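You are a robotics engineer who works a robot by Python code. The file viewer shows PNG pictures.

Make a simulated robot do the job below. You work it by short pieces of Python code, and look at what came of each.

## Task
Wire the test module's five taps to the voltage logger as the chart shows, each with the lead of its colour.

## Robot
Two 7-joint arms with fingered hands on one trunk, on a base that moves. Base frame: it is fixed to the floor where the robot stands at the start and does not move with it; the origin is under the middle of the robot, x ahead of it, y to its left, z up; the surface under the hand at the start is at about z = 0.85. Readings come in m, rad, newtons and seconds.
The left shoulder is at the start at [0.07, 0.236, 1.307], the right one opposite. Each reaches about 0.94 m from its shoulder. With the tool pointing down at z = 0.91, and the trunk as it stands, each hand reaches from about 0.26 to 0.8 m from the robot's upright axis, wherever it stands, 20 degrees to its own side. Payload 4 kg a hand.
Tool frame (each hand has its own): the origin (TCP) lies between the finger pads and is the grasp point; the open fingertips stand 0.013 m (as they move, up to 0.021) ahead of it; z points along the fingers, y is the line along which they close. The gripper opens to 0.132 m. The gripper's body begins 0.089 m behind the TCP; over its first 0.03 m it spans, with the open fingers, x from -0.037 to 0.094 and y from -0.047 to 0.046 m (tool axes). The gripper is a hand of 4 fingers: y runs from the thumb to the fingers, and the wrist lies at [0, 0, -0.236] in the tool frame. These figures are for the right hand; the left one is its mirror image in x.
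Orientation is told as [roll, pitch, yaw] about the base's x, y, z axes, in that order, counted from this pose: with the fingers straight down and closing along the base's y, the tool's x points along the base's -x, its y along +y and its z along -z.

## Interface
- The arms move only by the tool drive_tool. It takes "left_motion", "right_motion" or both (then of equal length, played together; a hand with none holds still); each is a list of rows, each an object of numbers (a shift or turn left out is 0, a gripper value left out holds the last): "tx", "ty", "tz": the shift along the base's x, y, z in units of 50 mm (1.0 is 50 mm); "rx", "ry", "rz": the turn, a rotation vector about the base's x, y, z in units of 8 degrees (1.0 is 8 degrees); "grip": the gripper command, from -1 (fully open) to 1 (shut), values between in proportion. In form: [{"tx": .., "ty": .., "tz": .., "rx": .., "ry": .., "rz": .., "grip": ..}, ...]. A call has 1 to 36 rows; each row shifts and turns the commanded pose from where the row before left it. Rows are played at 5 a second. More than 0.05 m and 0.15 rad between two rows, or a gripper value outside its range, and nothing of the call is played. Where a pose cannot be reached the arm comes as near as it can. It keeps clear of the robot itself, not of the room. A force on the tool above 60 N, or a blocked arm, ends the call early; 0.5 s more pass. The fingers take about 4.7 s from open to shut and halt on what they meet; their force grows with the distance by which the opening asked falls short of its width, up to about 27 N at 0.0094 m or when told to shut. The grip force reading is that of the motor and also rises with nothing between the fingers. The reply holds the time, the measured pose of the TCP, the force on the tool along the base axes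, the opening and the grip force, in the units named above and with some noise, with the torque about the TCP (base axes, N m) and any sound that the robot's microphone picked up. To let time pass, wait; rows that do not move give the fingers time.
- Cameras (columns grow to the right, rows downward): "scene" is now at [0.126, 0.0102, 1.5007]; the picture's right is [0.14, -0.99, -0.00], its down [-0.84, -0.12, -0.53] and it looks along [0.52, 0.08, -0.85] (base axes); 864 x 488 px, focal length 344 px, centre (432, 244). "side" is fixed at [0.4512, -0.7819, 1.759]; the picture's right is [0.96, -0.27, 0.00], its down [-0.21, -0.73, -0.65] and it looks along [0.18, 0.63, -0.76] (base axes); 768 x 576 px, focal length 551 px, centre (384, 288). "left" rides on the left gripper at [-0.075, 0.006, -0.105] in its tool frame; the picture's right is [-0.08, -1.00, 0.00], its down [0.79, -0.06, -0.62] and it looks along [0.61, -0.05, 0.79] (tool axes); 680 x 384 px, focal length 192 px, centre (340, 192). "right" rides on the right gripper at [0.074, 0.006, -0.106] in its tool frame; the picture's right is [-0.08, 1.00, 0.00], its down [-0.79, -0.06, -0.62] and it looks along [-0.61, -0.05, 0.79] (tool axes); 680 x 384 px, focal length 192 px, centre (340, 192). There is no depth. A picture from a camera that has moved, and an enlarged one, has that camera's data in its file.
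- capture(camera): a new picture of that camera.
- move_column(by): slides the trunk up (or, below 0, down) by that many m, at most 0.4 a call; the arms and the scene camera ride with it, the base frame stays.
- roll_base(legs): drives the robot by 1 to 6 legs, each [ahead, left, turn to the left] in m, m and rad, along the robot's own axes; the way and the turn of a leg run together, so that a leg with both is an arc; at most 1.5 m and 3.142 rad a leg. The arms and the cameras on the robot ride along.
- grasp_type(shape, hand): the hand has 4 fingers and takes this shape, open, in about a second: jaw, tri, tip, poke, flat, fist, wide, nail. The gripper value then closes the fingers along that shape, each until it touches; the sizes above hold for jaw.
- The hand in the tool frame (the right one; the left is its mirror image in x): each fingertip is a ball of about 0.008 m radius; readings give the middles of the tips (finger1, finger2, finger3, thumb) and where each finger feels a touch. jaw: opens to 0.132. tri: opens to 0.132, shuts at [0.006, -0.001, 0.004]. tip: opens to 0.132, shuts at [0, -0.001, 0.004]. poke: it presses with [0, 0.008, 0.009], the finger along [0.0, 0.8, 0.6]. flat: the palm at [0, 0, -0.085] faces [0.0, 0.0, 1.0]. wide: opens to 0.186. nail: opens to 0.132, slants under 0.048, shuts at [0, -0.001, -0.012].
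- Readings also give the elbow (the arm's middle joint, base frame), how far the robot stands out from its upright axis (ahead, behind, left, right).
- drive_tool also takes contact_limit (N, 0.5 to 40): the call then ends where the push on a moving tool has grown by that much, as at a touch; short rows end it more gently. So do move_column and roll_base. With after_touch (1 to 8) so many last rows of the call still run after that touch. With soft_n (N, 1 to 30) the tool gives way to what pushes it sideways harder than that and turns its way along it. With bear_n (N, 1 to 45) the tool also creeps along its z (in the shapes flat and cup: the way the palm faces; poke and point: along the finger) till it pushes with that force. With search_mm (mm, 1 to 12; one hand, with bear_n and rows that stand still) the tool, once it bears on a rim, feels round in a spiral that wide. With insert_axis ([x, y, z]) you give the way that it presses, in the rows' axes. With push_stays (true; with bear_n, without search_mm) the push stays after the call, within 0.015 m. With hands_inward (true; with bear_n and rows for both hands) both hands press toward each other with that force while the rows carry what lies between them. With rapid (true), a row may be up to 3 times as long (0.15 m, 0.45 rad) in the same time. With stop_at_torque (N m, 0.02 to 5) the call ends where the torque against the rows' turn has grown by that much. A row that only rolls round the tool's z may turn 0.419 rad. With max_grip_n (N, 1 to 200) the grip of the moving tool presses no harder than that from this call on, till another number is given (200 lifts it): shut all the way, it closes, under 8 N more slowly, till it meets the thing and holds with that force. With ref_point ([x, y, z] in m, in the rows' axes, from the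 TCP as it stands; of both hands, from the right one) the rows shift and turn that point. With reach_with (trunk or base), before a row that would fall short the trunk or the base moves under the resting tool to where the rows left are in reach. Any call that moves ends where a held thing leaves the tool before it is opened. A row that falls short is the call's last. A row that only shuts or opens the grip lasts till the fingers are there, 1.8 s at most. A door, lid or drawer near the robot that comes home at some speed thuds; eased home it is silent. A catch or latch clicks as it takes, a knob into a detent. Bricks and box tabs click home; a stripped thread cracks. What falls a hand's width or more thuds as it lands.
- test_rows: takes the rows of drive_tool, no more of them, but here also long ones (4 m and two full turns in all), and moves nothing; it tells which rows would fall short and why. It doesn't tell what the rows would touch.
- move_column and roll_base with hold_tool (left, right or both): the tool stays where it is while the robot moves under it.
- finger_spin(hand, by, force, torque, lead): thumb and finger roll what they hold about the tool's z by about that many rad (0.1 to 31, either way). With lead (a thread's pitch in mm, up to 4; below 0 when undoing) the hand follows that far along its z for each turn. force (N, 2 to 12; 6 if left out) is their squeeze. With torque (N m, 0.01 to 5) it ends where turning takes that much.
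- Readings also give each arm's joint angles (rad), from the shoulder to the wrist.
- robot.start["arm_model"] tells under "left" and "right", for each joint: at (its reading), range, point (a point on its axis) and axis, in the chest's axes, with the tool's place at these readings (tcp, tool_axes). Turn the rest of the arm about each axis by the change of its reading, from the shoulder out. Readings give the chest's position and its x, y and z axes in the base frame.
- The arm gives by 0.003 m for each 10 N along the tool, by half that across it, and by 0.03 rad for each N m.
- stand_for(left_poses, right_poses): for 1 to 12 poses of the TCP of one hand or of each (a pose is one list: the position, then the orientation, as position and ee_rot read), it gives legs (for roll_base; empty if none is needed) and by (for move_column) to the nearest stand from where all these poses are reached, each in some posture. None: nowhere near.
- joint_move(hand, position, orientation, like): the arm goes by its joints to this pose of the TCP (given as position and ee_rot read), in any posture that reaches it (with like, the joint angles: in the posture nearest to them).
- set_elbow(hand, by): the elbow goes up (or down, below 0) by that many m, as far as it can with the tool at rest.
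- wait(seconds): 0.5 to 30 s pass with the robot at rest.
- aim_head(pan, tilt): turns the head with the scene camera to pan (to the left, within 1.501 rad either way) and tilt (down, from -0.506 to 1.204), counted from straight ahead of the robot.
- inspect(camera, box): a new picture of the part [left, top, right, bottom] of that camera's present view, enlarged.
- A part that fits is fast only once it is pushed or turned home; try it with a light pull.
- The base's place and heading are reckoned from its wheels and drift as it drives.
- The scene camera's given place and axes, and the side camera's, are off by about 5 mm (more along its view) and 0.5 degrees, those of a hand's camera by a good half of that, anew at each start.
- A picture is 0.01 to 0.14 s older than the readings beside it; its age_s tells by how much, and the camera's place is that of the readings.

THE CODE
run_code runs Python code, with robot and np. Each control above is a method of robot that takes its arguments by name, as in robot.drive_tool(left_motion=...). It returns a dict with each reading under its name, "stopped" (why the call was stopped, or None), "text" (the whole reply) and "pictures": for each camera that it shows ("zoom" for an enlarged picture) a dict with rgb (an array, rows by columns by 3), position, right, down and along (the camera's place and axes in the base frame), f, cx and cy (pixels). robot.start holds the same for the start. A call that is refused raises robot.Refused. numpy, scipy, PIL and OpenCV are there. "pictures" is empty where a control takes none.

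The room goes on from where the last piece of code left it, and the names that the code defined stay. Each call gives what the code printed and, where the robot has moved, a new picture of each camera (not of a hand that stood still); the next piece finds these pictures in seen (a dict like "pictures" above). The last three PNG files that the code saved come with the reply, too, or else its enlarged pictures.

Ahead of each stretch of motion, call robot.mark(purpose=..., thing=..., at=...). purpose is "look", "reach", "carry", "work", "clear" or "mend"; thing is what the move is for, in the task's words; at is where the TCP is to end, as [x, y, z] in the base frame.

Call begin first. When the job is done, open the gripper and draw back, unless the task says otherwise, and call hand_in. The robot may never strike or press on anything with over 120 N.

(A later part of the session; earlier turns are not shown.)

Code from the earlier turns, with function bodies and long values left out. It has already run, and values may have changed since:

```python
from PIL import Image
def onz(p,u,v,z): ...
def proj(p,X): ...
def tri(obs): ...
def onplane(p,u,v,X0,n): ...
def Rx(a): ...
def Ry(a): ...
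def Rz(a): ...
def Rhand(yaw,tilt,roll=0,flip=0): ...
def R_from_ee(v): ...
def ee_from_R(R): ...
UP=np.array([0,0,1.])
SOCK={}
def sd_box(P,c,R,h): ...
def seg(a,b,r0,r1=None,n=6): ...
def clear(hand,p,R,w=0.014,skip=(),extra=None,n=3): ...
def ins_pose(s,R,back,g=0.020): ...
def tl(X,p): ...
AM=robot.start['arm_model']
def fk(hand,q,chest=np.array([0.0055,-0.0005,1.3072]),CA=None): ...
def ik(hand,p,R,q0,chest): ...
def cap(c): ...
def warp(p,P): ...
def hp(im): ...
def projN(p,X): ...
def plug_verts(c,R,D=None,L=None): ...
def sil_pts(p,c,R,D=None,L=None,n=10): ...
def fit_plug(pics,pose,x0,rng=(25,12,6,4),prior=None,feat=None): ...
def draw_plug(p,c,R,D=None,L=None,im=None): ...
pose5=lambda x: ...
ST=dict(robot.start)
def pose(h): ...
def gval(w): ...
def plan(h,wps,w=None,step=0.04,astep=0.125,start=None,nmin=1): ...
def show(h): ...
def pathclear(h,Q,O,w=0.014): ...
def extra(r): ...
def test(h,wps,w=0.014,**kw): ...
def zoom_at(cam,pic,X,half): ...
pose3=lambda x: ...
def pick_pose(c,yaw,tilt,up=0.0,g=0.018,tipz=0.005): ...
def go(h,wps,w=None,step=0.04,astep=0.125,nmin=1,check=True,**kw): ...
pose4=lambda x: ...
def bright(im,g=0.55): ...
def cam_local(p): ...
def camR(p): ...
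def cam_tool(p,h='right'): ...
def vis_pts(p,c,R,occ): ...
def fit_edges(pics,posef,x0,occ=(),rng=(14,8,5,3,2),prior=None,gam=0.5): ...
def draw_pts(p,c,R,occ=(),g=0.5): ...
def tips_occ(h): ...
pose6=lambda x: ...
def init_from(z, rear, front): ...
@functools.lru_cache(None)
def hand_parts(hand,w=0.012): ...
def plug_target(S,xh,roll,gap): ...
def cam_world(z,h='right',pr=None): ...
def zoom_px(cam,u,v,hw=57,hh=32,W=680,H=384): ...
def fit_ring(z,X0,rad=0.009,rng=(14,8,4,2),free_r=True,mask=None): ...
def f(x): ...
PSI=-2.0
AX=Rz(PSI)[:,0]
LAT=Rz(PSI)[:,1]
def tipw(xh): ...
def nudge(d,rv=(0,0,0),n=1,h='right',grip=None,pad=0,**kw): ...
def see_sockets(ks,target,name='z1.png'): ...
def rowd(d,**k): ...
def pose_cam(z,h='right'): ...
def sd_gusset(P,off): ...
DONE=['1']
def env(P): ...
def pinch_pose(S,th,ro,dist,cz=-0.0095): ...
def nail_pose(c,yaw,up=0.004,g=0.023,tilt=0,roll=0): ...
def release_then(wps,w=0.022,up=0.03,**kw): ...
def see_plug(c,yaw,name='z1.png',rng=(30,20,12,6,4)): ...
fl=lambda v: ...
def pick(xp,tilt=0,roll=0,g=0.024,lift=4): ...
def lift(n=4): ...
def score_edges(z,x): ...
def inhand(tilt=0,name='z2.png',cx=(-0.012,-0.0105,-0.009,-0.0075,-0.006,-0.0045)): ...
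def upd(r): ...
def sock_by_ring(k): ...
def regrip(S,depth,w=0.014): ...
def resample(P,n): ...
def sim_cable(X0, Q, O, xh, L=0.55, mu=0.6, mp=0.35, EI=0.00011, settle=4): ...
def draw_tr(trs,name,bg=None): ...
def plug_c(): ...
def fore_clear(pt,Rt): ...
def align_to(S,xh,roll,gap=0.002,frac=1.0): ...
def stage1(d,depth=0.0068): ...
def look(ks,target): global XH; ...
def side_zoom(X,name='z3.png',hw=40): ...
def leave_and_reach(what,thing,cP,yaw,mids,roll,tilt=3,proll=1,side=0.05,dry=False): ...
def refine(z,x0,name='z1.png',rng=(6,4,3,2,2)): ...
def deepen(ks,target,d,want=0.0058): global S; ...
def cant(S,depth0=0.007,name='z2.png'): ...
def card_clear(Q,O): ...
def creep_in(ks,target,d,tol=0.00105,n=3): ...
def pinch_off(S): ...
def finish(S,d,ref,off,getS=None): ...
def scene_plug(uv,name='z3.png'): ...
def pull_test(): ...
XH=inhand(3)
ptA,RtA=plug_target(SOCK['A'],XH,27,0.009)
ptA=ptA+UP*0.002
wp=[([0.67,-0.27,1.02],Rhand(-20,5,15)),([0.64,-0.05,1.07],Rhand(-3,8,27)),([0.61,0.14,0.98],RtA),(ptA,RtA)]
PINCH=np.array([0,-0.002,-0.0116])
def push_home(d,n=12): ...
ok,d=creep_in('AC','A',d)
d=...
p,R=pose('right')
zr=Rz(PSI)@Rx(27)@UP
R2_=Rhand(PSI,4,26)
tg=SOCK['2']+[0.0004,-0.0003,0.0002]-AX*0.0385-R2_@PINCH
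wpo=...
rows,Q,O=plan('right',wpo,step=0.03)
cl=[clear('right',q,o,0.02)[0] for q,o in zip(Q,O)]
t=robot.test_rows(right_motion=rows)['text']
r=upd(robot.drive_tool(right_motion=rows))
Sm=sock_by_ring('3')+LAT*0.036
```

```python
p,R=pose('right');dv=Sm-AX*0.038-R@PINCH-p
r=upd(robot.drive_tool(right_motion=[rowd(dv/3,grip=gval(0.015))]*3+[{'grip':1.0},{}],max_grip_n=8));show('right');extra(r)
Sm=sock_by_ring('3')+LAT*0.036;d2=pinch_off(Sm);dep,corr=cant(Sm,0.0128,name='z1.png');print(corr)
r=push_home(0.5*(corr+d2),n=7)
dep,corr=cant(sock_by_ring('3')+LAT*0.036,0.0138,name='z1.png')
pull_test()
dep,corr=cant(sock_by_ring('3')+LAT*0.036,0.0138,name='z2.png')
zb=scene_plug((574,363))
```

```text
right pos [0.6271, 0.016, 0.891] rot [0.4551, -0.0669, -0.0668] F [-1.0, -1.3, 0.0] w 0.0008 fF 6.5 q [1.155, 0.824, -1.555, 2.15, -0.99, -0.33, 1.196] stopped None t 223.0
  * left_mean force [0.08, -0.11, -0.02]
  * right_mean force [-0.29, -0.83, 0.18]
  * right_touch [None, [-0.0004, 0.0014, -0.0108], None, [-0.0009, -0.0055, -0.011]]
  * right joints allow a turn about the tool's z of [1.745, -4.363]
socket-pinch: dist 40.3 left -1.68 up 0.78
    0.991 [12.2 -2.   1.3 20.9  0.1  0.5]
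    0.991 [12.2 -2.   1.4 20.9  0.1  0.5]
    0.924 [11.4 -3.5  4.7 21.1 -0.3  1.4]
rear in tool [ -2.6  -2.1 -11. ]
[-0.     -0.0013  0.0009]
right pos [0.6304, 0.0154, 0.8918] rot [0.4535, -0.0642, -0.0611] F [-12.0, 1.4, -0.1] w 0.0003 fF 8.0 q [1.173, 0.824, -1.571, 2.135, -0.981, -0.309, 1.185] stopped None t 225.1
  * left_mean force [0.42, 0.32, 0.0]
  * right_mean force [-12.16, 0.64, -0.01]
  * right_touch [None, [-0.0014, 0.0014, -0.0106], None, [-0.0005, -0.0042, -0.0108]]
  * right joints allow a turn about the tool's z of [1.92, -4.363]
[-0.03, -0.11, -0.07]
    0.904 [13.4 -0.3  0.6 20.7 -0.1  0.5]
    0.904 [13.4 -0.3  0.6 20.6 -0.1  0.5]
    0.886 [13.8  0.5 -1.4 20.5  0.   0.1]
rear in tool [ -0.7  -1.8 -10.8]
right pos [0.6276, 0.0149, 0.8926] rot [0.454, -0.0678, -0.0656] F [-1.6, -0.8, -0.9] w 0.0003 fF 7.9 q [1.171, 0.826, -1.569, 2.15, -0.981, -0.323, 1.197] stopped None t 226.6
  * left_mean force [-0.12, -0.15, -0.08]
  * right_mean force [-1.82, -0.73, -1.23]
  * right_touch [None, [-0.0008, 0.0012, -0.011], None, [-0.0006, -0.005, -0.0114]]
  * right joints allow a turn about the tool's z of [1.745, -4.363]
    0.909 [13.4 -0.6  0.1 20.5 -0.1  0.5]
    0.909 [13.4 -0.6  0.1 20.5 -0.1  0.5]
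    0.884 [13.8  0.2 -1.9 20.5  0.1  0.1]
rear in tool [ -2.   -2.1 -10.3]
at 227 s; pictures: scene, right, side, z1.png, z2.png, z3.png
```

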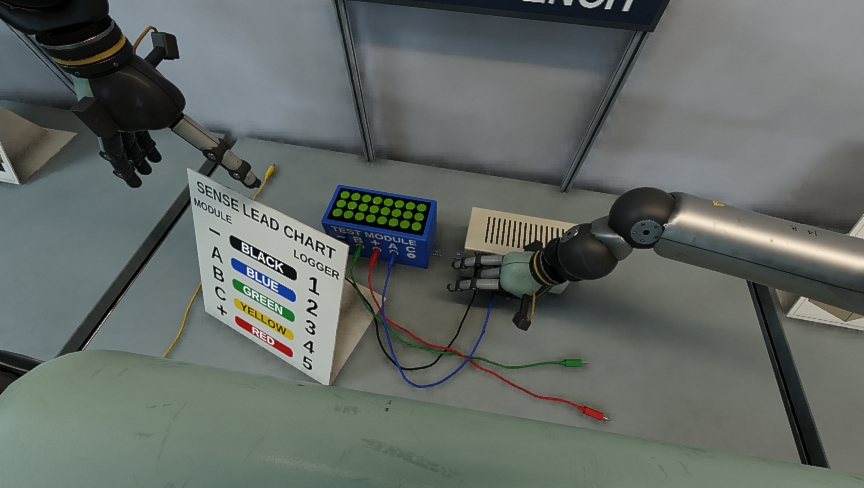

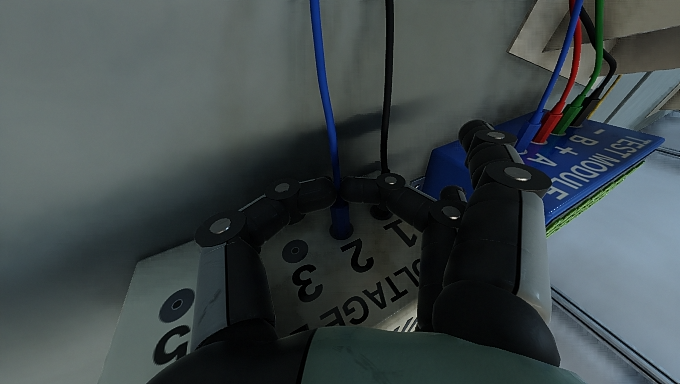

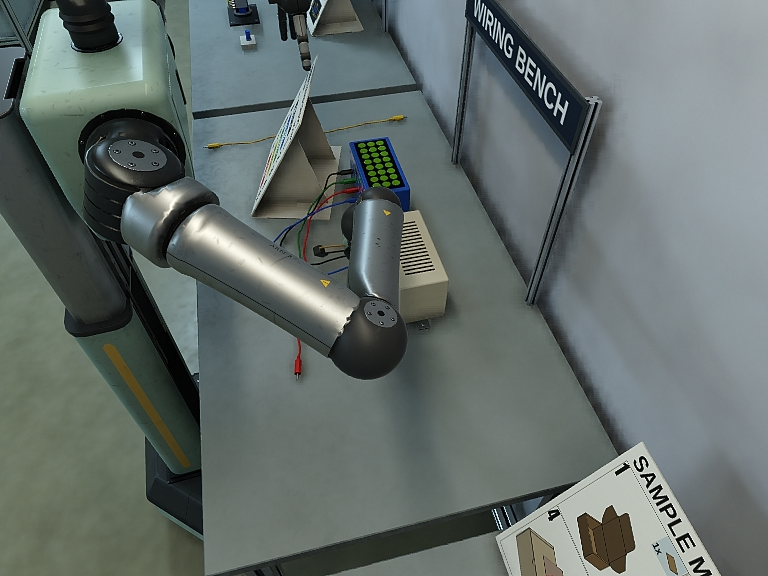

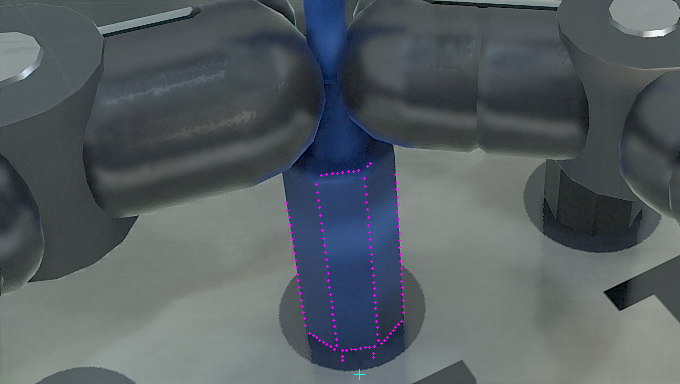

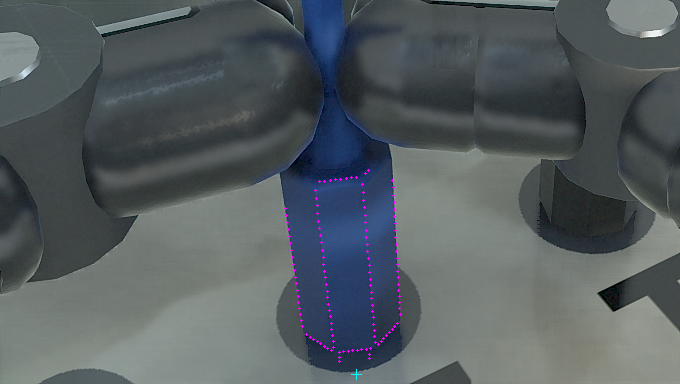

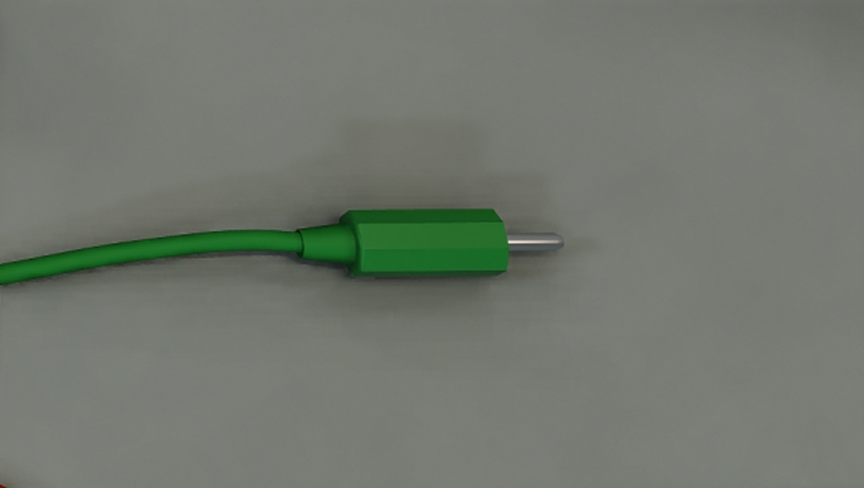

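```python
import inspect as _i
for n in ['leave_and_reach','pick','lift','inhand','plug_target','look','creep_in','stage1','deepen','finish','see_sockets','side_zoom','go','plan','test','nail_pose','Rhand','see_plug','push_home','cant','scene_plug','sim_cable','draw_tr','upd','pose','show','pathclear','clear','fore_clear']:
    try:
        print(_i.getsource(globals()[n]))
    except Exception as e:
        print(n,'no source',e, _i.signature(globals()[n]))
```

```text
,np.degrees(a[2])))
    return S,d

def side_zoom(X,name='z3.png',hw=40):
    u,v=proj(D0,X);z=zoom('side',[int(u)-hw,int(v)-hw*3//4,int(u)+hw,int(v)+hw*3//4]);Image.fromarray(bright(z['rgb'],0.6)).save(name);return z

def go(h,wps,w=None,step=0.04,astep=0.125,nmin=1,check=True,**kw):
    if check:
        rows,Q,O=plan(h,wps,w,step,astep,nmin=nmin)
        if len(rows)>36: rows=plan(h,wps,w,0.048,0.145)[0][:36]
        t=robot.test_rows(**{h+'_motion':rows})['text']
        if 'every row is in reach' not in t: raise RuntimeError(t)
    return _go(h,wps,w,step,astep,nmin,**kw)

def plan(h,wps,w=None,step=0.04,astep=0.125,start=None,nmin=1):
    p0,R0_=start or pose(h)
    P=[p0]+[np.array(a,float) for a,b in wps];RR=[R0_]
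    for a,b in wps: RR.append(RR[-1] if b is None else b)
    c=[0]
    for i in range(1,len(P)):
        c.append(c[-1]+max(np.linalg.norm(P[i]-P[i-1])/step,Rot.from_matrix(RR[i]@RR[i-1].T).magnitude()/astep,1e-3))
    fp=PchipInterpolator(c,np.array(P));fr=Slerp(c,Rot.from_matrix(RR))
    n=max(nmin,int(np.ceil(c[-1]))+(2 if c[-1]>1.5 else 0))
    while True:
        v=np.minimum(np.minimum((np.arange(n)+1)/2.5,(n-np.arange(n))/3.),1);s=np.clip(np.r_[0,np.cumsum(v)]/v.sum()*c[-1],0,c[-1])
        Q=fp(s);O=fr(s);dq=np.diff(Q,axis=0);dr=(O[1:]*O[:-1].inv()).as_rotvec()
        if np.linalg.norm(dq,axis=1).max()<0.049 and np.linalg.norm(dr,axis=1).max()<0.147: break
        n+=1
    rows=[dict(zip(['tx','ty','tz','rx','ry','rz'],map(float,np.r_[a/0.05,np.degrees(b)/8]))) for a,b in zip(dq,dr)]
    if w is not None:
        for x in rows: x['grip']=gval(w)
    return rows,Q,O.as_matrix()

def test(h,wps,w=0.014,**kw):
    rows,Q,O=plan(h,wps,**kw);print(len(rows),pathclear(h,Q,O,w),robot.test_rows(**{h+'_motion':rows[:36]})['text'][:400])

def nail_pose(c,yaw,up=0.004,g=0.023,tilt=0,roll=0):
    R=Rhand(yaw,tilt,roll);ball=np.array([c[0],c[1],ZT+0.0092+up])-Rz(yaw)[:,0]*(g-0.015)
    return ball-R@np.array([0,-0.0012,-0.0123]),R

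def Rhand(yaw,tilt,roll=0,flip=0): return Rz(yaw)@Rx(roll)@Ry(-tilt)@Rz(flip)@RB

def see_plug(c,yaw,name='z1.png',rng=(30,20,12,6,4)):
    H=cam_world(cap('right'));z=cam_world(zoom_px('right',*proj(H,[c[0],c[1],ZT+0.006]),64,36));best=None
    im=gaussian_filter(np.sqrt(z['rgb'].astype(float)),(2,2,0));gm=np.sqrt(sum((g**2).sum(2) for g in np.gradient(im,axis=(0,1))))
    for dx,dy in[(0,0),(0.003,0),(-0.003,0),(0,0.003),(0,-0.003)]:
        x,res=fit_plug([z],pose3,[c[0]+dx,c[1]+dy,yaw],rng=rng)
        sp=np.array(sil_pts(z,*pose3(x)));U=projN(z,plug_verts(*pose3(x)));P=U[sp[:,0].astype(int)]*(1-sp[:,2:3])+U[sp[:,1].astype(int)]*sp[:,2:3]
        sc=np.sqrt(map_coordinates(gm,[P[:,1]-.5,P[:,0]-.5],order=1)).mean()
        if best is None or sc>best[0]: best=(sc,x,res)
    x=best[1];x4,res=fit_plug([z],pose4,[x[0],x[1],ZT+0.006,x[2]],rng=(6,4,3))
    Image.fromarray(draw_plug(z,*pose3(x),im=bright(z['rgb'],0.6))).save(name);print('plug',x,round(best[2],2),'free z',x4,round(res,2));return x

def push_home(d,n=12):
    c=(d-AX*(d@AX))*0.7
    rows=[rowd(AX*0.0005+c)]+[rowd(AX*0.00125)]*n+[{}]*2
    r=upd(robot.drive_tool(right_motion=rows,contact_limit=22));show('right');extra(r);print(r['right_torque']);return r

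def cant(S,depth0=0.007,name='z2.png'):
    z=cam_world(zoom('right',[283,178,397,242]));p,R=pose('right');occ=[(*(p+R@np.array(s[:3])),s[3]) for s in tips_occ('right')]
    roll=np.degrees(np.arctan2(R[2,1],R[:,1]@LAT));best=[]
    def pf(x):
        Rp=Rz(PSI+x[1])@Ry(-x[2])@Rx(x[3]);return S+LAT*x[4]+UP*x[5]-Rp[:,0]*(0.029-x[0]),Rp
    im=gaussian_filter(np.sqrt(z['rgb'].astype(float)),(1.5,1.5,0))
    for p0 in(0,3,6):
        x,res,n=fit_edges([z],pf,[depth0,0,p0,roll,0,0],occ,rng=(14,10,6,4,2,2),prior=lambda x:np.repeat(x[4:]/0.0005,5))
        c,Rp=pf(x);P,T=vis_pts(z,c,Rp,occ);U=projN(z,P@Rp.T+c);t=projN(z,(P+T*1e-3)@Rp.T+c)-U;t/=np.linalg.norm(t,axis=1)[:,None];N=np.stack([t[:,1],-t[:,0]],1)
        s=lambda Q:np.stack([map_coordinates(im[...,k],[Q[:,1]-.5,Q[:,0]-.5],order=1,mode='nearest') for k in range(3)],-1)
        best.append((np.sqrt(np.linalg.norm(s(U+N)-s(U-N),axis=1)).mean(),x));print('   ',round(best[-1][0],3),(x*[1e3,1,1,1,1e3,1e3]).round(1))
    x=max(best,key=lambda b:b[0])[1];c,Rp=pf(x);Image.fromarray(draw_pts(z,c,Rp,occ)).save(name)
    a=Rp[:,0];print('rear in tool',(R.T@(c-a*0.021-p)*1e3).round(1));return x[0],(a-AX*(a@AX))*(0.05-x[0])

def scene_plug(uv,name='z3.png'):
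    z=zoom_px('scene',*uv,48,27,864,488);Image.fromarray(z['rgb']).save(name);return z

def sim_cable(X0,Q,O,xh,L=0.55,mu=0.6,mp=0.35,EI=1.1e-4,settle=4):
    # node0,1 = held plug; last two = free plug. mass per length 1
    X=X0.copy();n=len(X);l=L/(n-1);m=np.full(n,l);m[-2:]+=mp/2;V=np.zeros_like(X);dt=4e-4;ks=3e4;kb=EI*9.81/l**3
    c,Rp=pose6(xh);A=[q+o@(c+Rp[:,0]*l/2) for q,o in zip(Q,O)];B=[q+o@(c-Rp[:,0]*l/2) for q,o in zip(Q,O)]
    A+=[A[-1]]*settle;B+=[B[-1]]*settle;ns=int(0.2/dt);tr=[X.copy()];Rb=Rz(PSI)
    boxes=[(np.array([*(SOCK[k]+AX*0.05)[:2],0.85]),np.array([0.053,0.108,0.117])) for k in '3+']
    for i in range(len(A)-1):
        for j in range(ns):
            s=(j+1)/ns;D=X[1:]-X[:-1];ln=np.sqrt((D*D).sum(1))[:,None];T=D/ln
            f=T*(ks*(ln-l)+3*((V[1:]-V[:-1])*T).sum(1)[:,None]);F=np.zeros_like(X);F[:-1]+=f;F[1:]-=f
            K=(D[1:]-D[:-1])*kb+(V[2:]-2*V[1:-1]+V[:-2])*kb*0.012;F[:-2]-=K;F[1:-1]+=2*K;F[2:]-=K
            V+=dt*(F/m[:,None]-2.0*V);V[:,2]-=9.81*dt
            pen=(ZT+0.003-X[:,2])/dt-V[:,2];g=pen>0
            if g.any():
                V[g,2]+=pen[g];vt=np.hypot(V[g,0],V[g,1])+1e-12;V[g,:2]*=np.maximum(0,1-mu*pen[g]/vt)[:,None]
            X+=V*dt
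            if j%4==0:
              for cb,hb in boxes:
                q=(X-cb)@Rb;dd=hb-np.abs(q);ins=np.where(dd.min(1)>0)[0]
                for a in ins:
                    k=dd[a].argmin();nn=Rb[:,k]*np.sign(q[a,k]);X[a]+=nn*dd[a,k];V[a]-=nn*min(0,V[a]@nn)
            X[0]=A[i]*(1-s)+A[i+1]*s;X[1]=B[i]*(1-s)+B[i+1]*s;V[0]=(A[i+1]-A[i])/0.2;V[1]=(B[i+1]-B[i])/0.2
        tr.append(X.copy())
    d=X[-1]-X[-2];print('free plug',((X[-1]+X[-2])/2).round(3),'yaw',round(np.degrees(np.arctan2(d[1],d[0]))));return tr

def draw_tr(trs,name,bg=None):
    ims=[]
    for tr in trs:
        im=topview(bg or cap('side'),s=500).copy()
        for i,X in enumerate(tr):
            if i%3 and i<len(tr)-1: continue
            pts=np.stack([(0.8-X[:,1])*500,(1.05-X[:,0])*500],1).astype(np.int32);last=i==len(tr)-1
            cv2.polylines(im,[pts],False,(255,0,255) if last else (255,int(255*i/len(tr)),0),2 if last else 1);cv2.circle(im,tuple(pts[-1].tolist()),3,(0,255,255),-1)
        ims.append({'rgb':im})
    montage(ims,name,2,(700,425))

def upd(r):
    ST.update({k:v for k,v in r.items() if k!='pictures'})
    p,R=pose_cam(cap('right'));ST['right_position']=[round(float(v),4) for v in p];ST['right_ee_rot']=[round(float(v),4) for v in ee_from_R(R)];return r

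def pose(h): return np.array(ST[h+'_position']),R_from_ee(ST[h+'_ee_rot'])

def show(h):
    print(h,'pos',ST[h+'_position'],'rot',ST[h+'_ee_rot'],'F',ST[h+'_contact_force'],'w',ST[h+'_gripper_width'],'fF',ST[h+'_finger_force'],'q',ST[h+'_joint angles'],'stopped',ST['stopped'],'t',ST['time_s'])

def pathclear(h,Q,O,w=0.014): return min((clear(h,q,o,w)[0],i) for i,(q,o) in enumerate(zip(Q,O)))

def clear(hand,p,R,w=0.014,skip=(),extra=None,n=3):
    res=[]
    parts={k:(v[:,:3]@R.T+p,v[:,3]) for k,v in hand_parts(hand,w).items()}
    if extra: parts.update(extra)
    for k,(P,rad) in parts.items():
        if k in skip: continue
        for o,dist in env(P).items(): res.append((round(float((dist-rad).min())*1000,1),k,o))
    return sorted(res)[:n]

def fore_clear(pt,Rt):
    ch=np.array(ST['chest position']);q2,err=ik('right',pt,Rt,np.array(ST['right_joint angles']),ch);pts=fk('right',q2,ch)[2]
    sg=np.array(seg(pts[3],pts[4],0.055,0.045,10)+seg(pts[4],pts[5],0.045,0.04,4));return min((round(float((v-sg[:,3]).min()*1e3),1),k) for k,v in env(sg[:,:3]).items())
at 227 s; pictures: none, as the robot has not moved
```

```python
a=cap('side');b=cap('scene')
Image.fromarray(a['rgb']).save('z1.png');Image.fromarray(b['rgb']).save('z2.png');Image.fromarray(zb['rgb']).save('z3.png')
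show('right');print(ST.keys())
```

```text
right pos [0.6276, 0.0149, 0.8926] rot [0.454, -0.0678, -0.0656] F [-1.6, -0.8, -0.9] w 0.0003 fF 7.9 q [1.171, 0.826, -1.569, 2.15, -0.981, -0.323, 1.197] stopped None t 226.6
dict_keys(['stopped', 'text', 'time_s', 'left_position', 'left_ee_rot', 'left_contact_force', 'left_torque', 'left_gripper_width', 'left_finger_force', 'left_shape', 'left_fingertips', 'left_joint angles', 'left_elbow', 'right_position', 'right_ee_rot', 'right_contact_force', 'right_torque', 'right_gripper_width', 'right_finger_force', 'right_shape', 'right_fingertips', 'right_joint angles', 'right_elbow', 'trunk travel left (down, up)', 'robot x, y, heading', 'stands out', 'chest position', 'chest axes', 'head pan, tilt', 'pictures', 'arm_model', 'left hand out of reach, approached as far as the arm can', "left joints allow a turn about the tool's z of", "right joints allow a turn about the tool's z of", 'right_touch', 'stopped in row 6 (right hand)', 'left_mean force', 'right_mean force', 'stopped in row 4 (right hand)', 'stopped in row 8 (right hand)', 'heard', 'stopped in row 9 (right hand)', 'stopped in row 10 (right hand)', 'stopped in row 12 (right hand)'])
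at 227 s; pictures: z1.png, z2.png, z3.png
```

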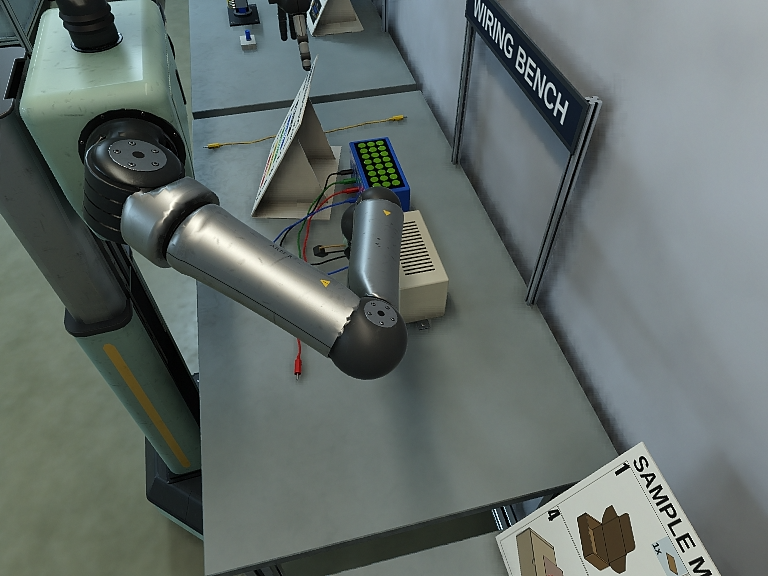

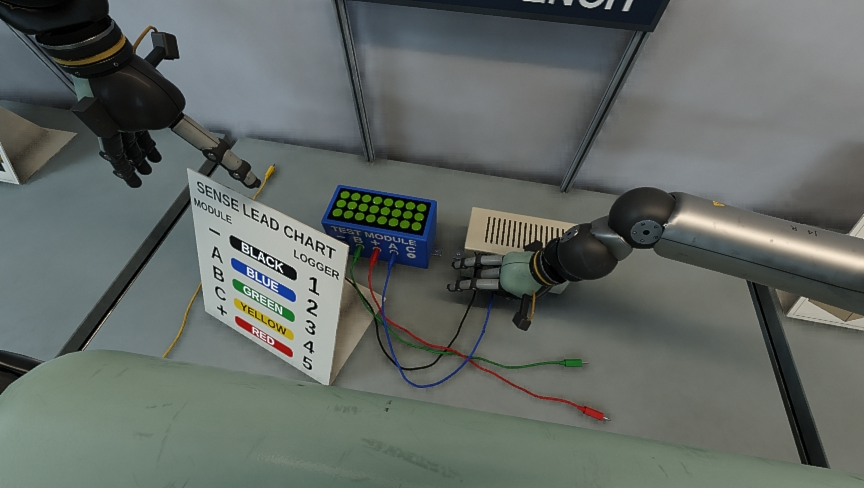

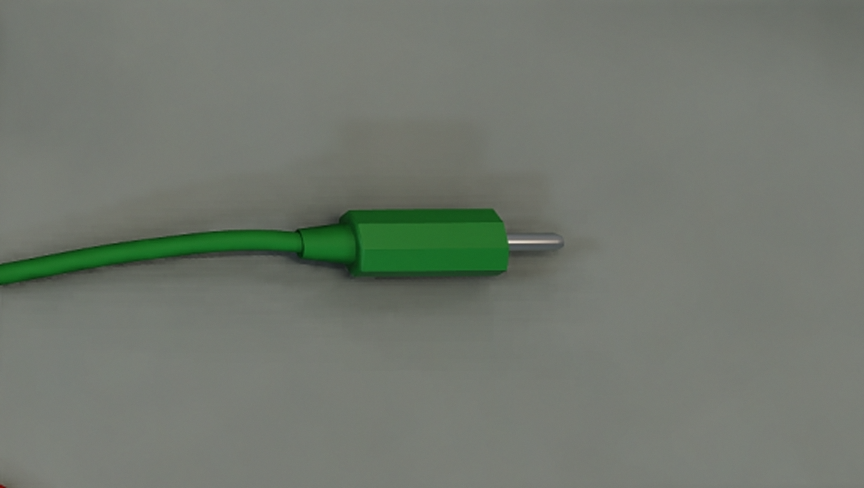

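```python
A=onz(zb,564,241,0.8565) if len(_i.signature(onz).parameters)==4 else onz(zb,(564,241),0.8565)
B=onz(zb,298,243,0.8565) if len(_i.signature(onz).parameters)==4 else onz(zb,(298,243),0.8565)
cP=(B+(A-B)*25/54)[:2];yawP=np.degrees(np.arctan2(*(A-B)[[1,0]]));print(cP,yawP,np.linalg.norm(A-B))
print([j['range'] for j in robot.start['arm_model']['right']['joints']] if 'joints' in robot.start['arm_model']['right'] else robot.start['arm_model']['right'].keys())
ch=np.array(ST['chest position']);print(ch,ST['robot x, y, heading'],ST['stands out'],ST['trunk travel left (down, up)'])
pp,Rp=nail_pose(cP,yawP,up=0.0,tilt=3,roll=1)
print(ik('right',pp,Rp,np.array(ST['right_joint angles']),ch))
mids=[(np.array([0.57,-0.11,0.925]),Rhand(-45,3,10))]
leave_and_reach('blue lead','green lead',cP,yawP,mids,26,dry=True)
```

```text
(p, u, v, z)
[ 0.5298 -0.1483] -80.53084301310135 0.053883720584281675
dict_keys(['at', 'range', 'point', 'axis', 'slides', 'tcp', 'tool_axes'])
[0.2224 0.0688 1.3072] [0.2169, 0.0693, 0.013] [0.487, 0.288, 0.612, 0.536] [-0.786, 0.154]
(array([ 1.1966,  0.8334, -1.7464,  2.3088, -1.45  , -0.5204,  2.886 ]), np.float64(0.00023613713457401714))
16 [(2.3, 'thumb', 'plug2'), (9.2, 'thumb', 'plug2'), (12.7, 'spare', 'logger'), (17.9, 'spare', 'logger')] (0.4, 'spare', 'logger') [(112.2, 'logger'), (126.4, 'logger'), (142.6, 'logger')]
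every row is in reach
right fingertips at the last pose, as now bent (base frame): [[0.604, -0.106, 0.877], [0.536, -0.14, 0.891], [0.611, -0.151, 0.879], [0.518, -0.143, 0.893]]
at 227 s; pictures: scene, side
```

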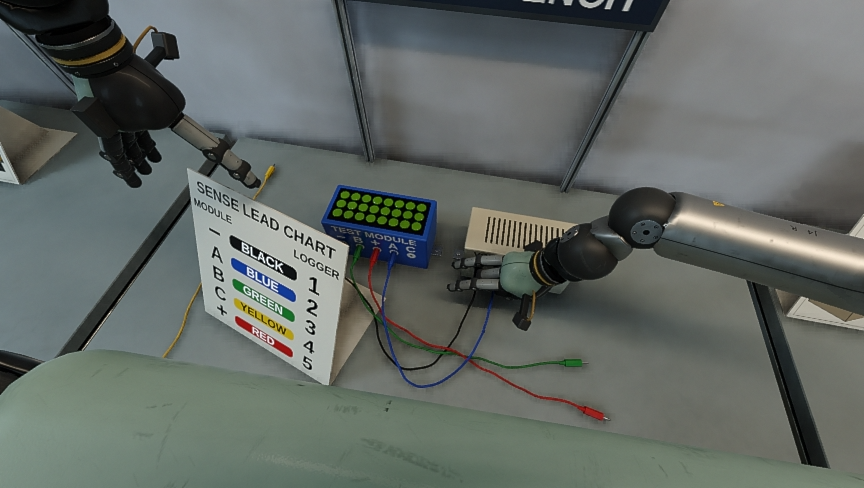

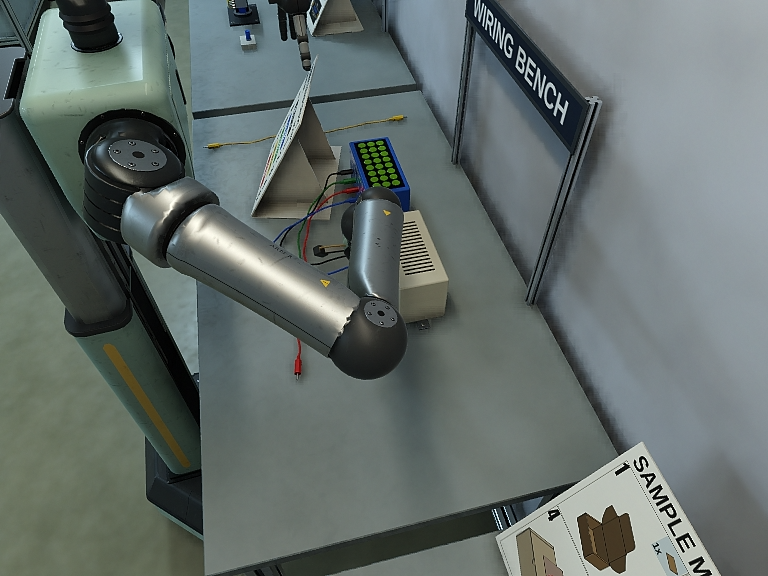

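```python
print(AM['right']['range'])
mids=[(np.array([0.565,-0.10,0.92]),Rhand(-30,3,14))]
leave_and_reach('blue lead','green lead',cP,yawP,mids,26,dry=True)
p,R=pose('right');zr=Rz(PSI)@Rx(26)@UP
pa,Ra=nail_pose(cP,yawP,up=0.035,tilt=3,roll=1)
for dy in (0,-3,-6):
    wp=[(p+zr*0.02-AX*0.002,R),(p+zr*0.03-AX*0.008-LAT*0.05+UP*0.012,R)]+mids+[(pa,Ra),nail_pose(cP,yawP+dy,up=0.0,tilt=3,roll=1,g=0.0255)]
    test('right',wp)
rows,Q,O=plan('right',wp)
for q,o in zip(Q,O): print(q.round(3),clear('right',q,o,0.02)[:2])
```

```text
[[-1.15192, 2.96706], [-0.40143, 2.56563], [-2.56563, 2.56563], [0.03491, 2.51327], [-1.46608, 1.46608], [-2.00713, 2.00713], [-3.00197, 3.00197]]
16 [(2.3, 'thumb', 'plug2'), (9.3, 'thumb', 'plug2'), (12.6, 'spare', 'logger'), (18.0, 'spare', 'logger')] (9.3, 'thumb', 'plug2') [(112.2, 'logger'), (126.4, 'logger'), (142.5, 'logger')]
every row is in reach
right fingertips at the last pose, as now bent (base frame): [[0.604, -0.106, 0.877], [0.536, -0.14, 0.891], [0.611, -0.151, 0.879], [0.518, -0.143, 0.893]]
17 ((-9.7, 'spare', 'table'), 17) every row is in reach
right fingertips at the last pose, as now bent (base frame): [[0.603, -0.104, 0.842], [0.535, -0.138, 0.856], [0.611, -0.149, 0.844], [0.518, -0.14, 0.858]]
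17 ((-9.7, 'spare', 'table'), 17) every row is in reach
right fingertips at the last pose, as now bent (base frame): [[0.605, -0.108, 0.842], [0.536, -0.138, 0.856], [0.611, -0.153, 0.844], [0.518, -0.14, 0.858]]
17 ((-9.7, 'spare', 'table'), 17) every row is in reach
right fingertips at the last pose, as now bent (base frame): [[0.608, -0.112, 0.842], [0.537, -0.138, 0.856], [0.61, -0.157, 0.844], [0.519, -0.139, 0.858]]
[0.628 0.015 0.893] [(2.3, 'thumb', 'plug2'), (4.1, 'finger', 'plug2')]
[0.626 0.009 0.907] [(9.2, 'thumb', 'plug2'), (10.1, 'spare', 'logger')]
[ 0.622 -0.017  0.923] [(12.5, 'spare', 'logger'), (29.9, 'finger', 'plug2')]
[ 0.617 -0.05   0.932] [(18.1, 'spare', 'logger'), (37.6, 'thumb', 'logger')]
[ 0.607 -0.066  0.93 ] [(16.9, 'spare', 'logger'), (45.4, 'finger', 'logger')]
[ 0.593 -0.079  0.928] [(20.4, 'spare', 'logger'), (47.7, 'spare', 'plug2')]
[ 0.579 -0.089  0.925] [(23.4, 'spare', 'logger'), (45.9, 'spare', 'plug2')]
[ 0.568 -0.097  0.921] [(24.7, 'spare', 'logger'), (47.4, 'spare', 'plug2')]
[ 0.561 -0.105  0.918] [(22.7, 'spare', 'logger'), (47.5, 'spare', 'plug2')]
[ 0.554 -0.112  0.915] [(20.8, 'spare', 'logger'), (48.0, 'spare', 'plug2')]
[ 0.548 -0.12   0.912] [(19.6, 'spare', 'logger'), (50.1, 'spare', 'plug2')]
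[ 0.542 -0.126  0.909] [(18.9, 'spare', 'logger'), (55.6, 'spare', 'plug2')]
[ 0.537 -0.132  0.905] [(18.6, 'spare', 'logger'), (55.5, 'thumb', 'table')]
[ 0.533 -0.137  0.899] [(18.5, 'spare', 'logger'), (48.9, 'spare', 'table')]
[ 0.531 -0.14   0.892] [(18.8, 'spare', 'logger'), (38.7, 'spare', 'table')]
[ 0.53  -0.141  0.882] [(22.6, 'spare', 'logger'), (26.2, 'spare', 'table')]
[ 0.53  -0.14   0.861] [(5.3, 'spare', 'table'), (13.9, 'thumb', 'table')]
[ 0.531 -0.138  0.846] [(-9.7, 'spare', 'table'), (-1.1, 'thumb', 'table')]
at 227 s; pictures: scene, side
```

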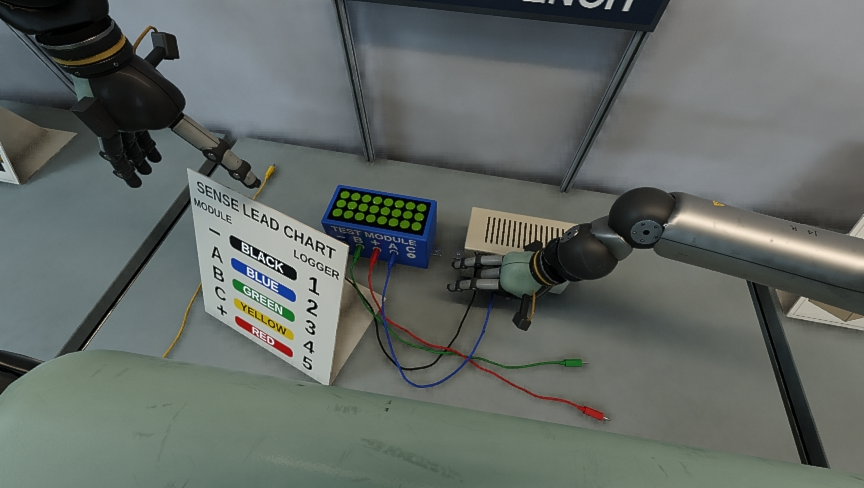

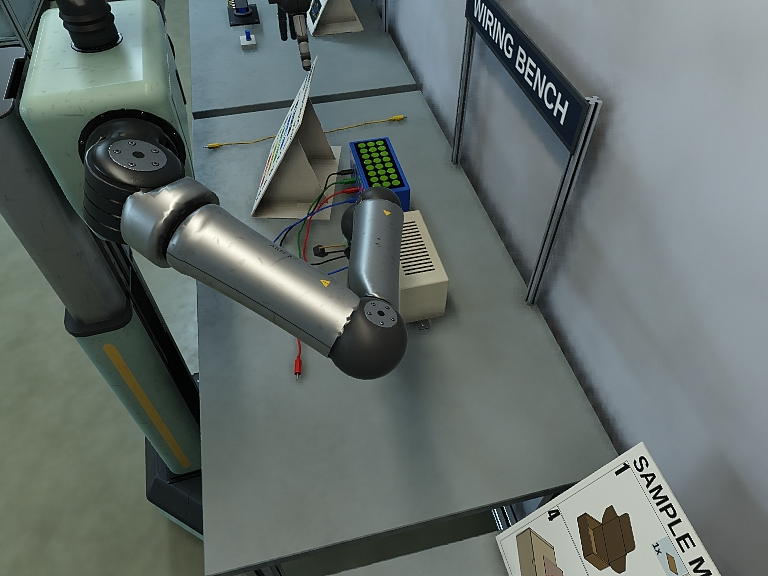

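```python
print(ST['right_fingertips'])
xp=leave_and_reach('blue lead','green lead',cP,yawP,mids,26)
```

```text
[[0.0231, 0.0784, 0.0043], [0.0001, 0.0056, -0.0108], [-0.0227, 0.0784, 0.004], [0.0002, -0.0123, -0.013]]
16 [(2.3, 'thumb', 'plug2'), (9.3, 'thumb', 'plug2'), (12.6, 'spare', 'logger'), (18.0, 'spare', 'logger')] (9.3, 'thumb', 'plug2') [(112.2, 'logger'), (126.4, 'logger'), (142.5, 'logger')]
right pos [0.5303, -0.14, 0.8824] rot [0.0258, -0.056, -1.4049] F [-0.1, 0.0, 1.0] w 0.0215 fF 0.1 q [1.55, 0.796, -2.056, 2.429, -1.293, -0.417, 3.014] stopped None t 231.4
  * right joints allow a turn about the tool's z of [0.0, -5.934]
[[0.0227, 0.1018, -0.0119], [0.0005, 0.0182, -0.0104], [-0.0228, 0.1029, -0.0122], [-0.0002, -0.0201, -0.0132]]
plug [  0.526   -0.1492 -79.7039] 0.5 free z [  0.5259  -0.1485   0.8563 -79.7511] 0.48
at 231 s; pictures: scene, right, side, z1.png
```

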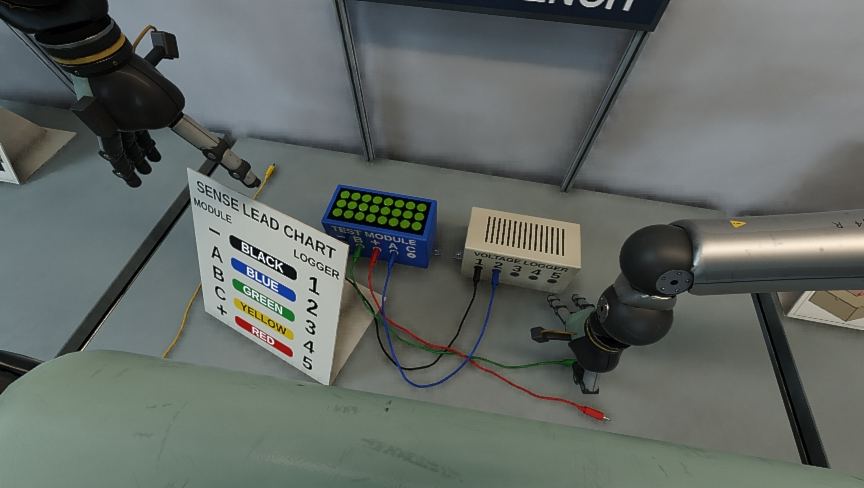

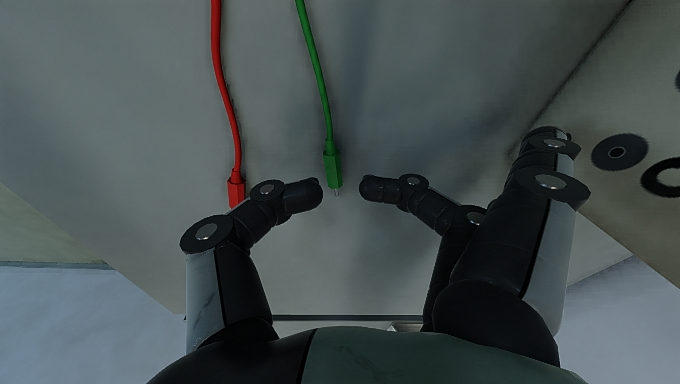

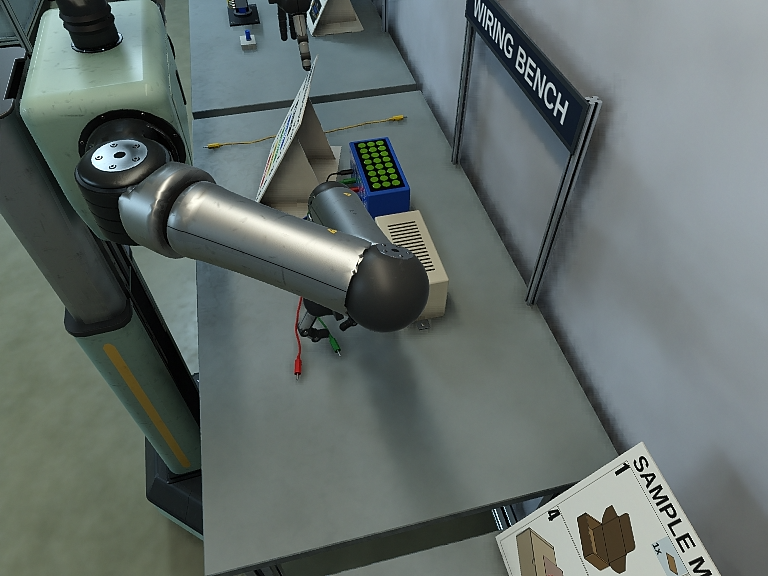

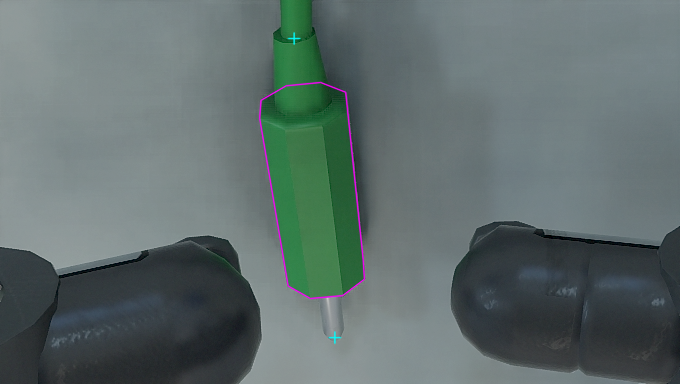

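```python
r=pick(xp,tilt=3,roll=1,g=0.0255)
if 0.008<r['right_gripper_width']<0.016:
    robot.mark(purpose='carry',thing='green lead',at=fl(plug_target(SOCK['3'],XH,27,0.009)[0]))
    lift();XH=inhand(3)
side_zoom(SOCK['2'])
```

```text
* right joints allow a turn about the tool's z of [0.0, -5.934]
right pos [0.5247, -0.1417, 0.849] rot [0.0155, -0.0481, -1.3942] F [0.3, -0.5, -0.3] w 0.0215 fF 0.0 q [1.459, 0.798, -2.08, 2.36, -1.232, -0.492, 2.922] stopped None t 232.8
  err mm [-0.9 -2.4 -0.1] deg [ 0.22  0.15 -0.13]
right pos [0.526, -0.1413, 0.8476] rot [0.0142, -0.0464, -1.394] F [-0.4, -1.5, 3.7] w 0.0211 fF 0.1 q [1.457, 0.799, -2.08, 2.358, -1.229, -0.494, 2.916] stopped None t 234.2
[None, [0.004, 0.0136, -0.0027], None, [0.0019, -0.0198, -0.0023]]
right pos [0.5271, -0.1398, 0.8471] rot [0.028, -0.0465, -1.396] F [1.7, -0.2, 3.4] w 0.008 fF 5.1 q [1.456, 0.801, -2.082, 2.361, -1.227, -0.51, 2.92] stopped None t 235.9
[[0.0225, 0.0971, -0.0006], [0.0003, 0.0049, -0.0116], [-0.0227, 0.0934, 0.0011], [0.0007, -0.0071, -0.0117]] [[0.0228, 0.0969, -0.0075], [-0.0003, 0.012, -0.0116], [-0.0225, 0.0939, -0.0052], [-0.0004, -0.0149, -0.0126]]
at 236 s; pictures: scene, right, side, z3.png
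```

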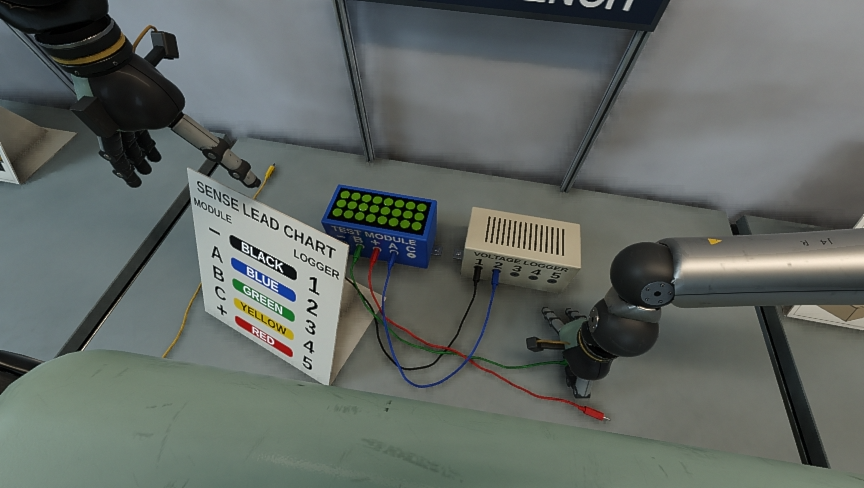

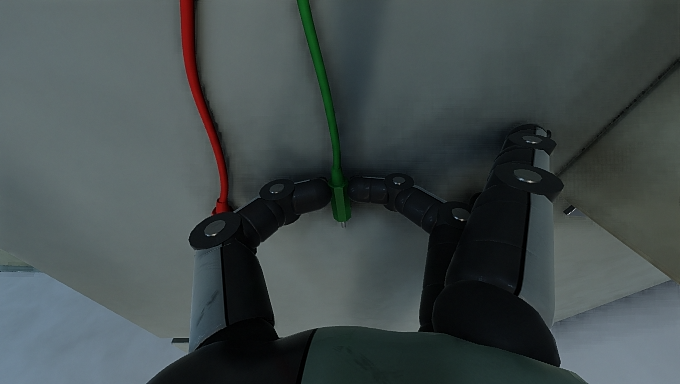

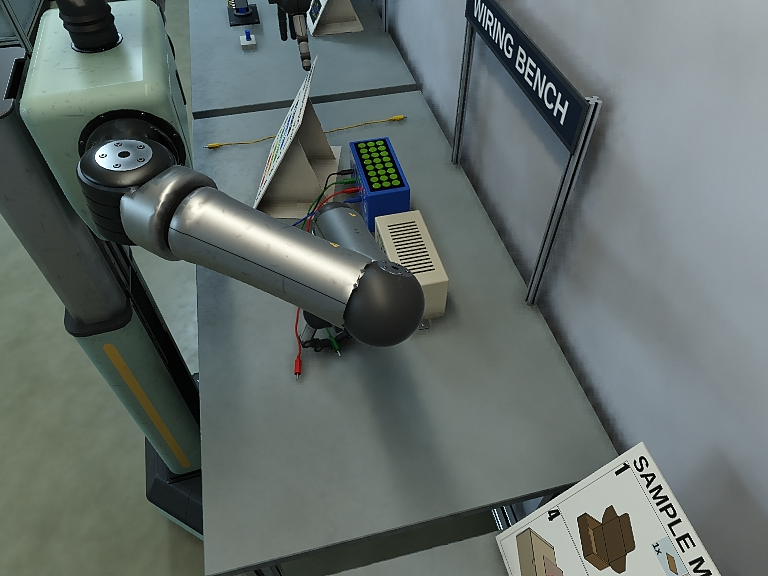

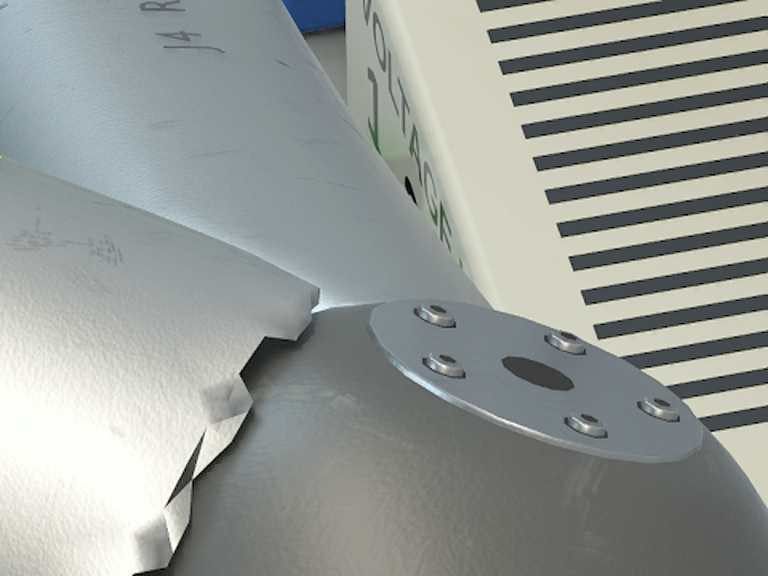

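```python
robot.mark(purpose='carry',thing='green lead',at=fl(plug_target(SOCK['3'],XH,27,0.009)[0]))
lift();XH=inhand(3)
z=scene_plug((490,277))
```

```text
right pos [0.524, -0.1388, 0.8781] rot [0.0095, -0.0469, -1.3968] F [-0.3, -0.5, 0.2] w 0.008 fF 5.0 q [1.522, 0.806, -2.042, 2.428, -1.293, -0.421, 2.993] stopped None t 237.1
[None, [0.0005, 0.0056, -0.0111], None, [-0.0002, -0.0069, -0.0117]] [[0.0236, 0.0924, -0.0028], [-0.0003, 0.012, -0.0116], [-0.0234, 0.0819, 0.001], [-0.0004, -0.0149, -0.0126]]
[np.float64(1.345), np.float64(1.343), np.float64(1.337), np.float64(0.855), np.float64(0.854), np.float64(0.837)]
inhand c mm [-7.7 -1.1 -9.1] yaw,pitch,roll [ 0.7  3.2 -0.6] res 0.25 133 tip [-36.7  -0.7  -7.5]
at 237 s; pictures: scene, right, side, z2.png, z3.png
```

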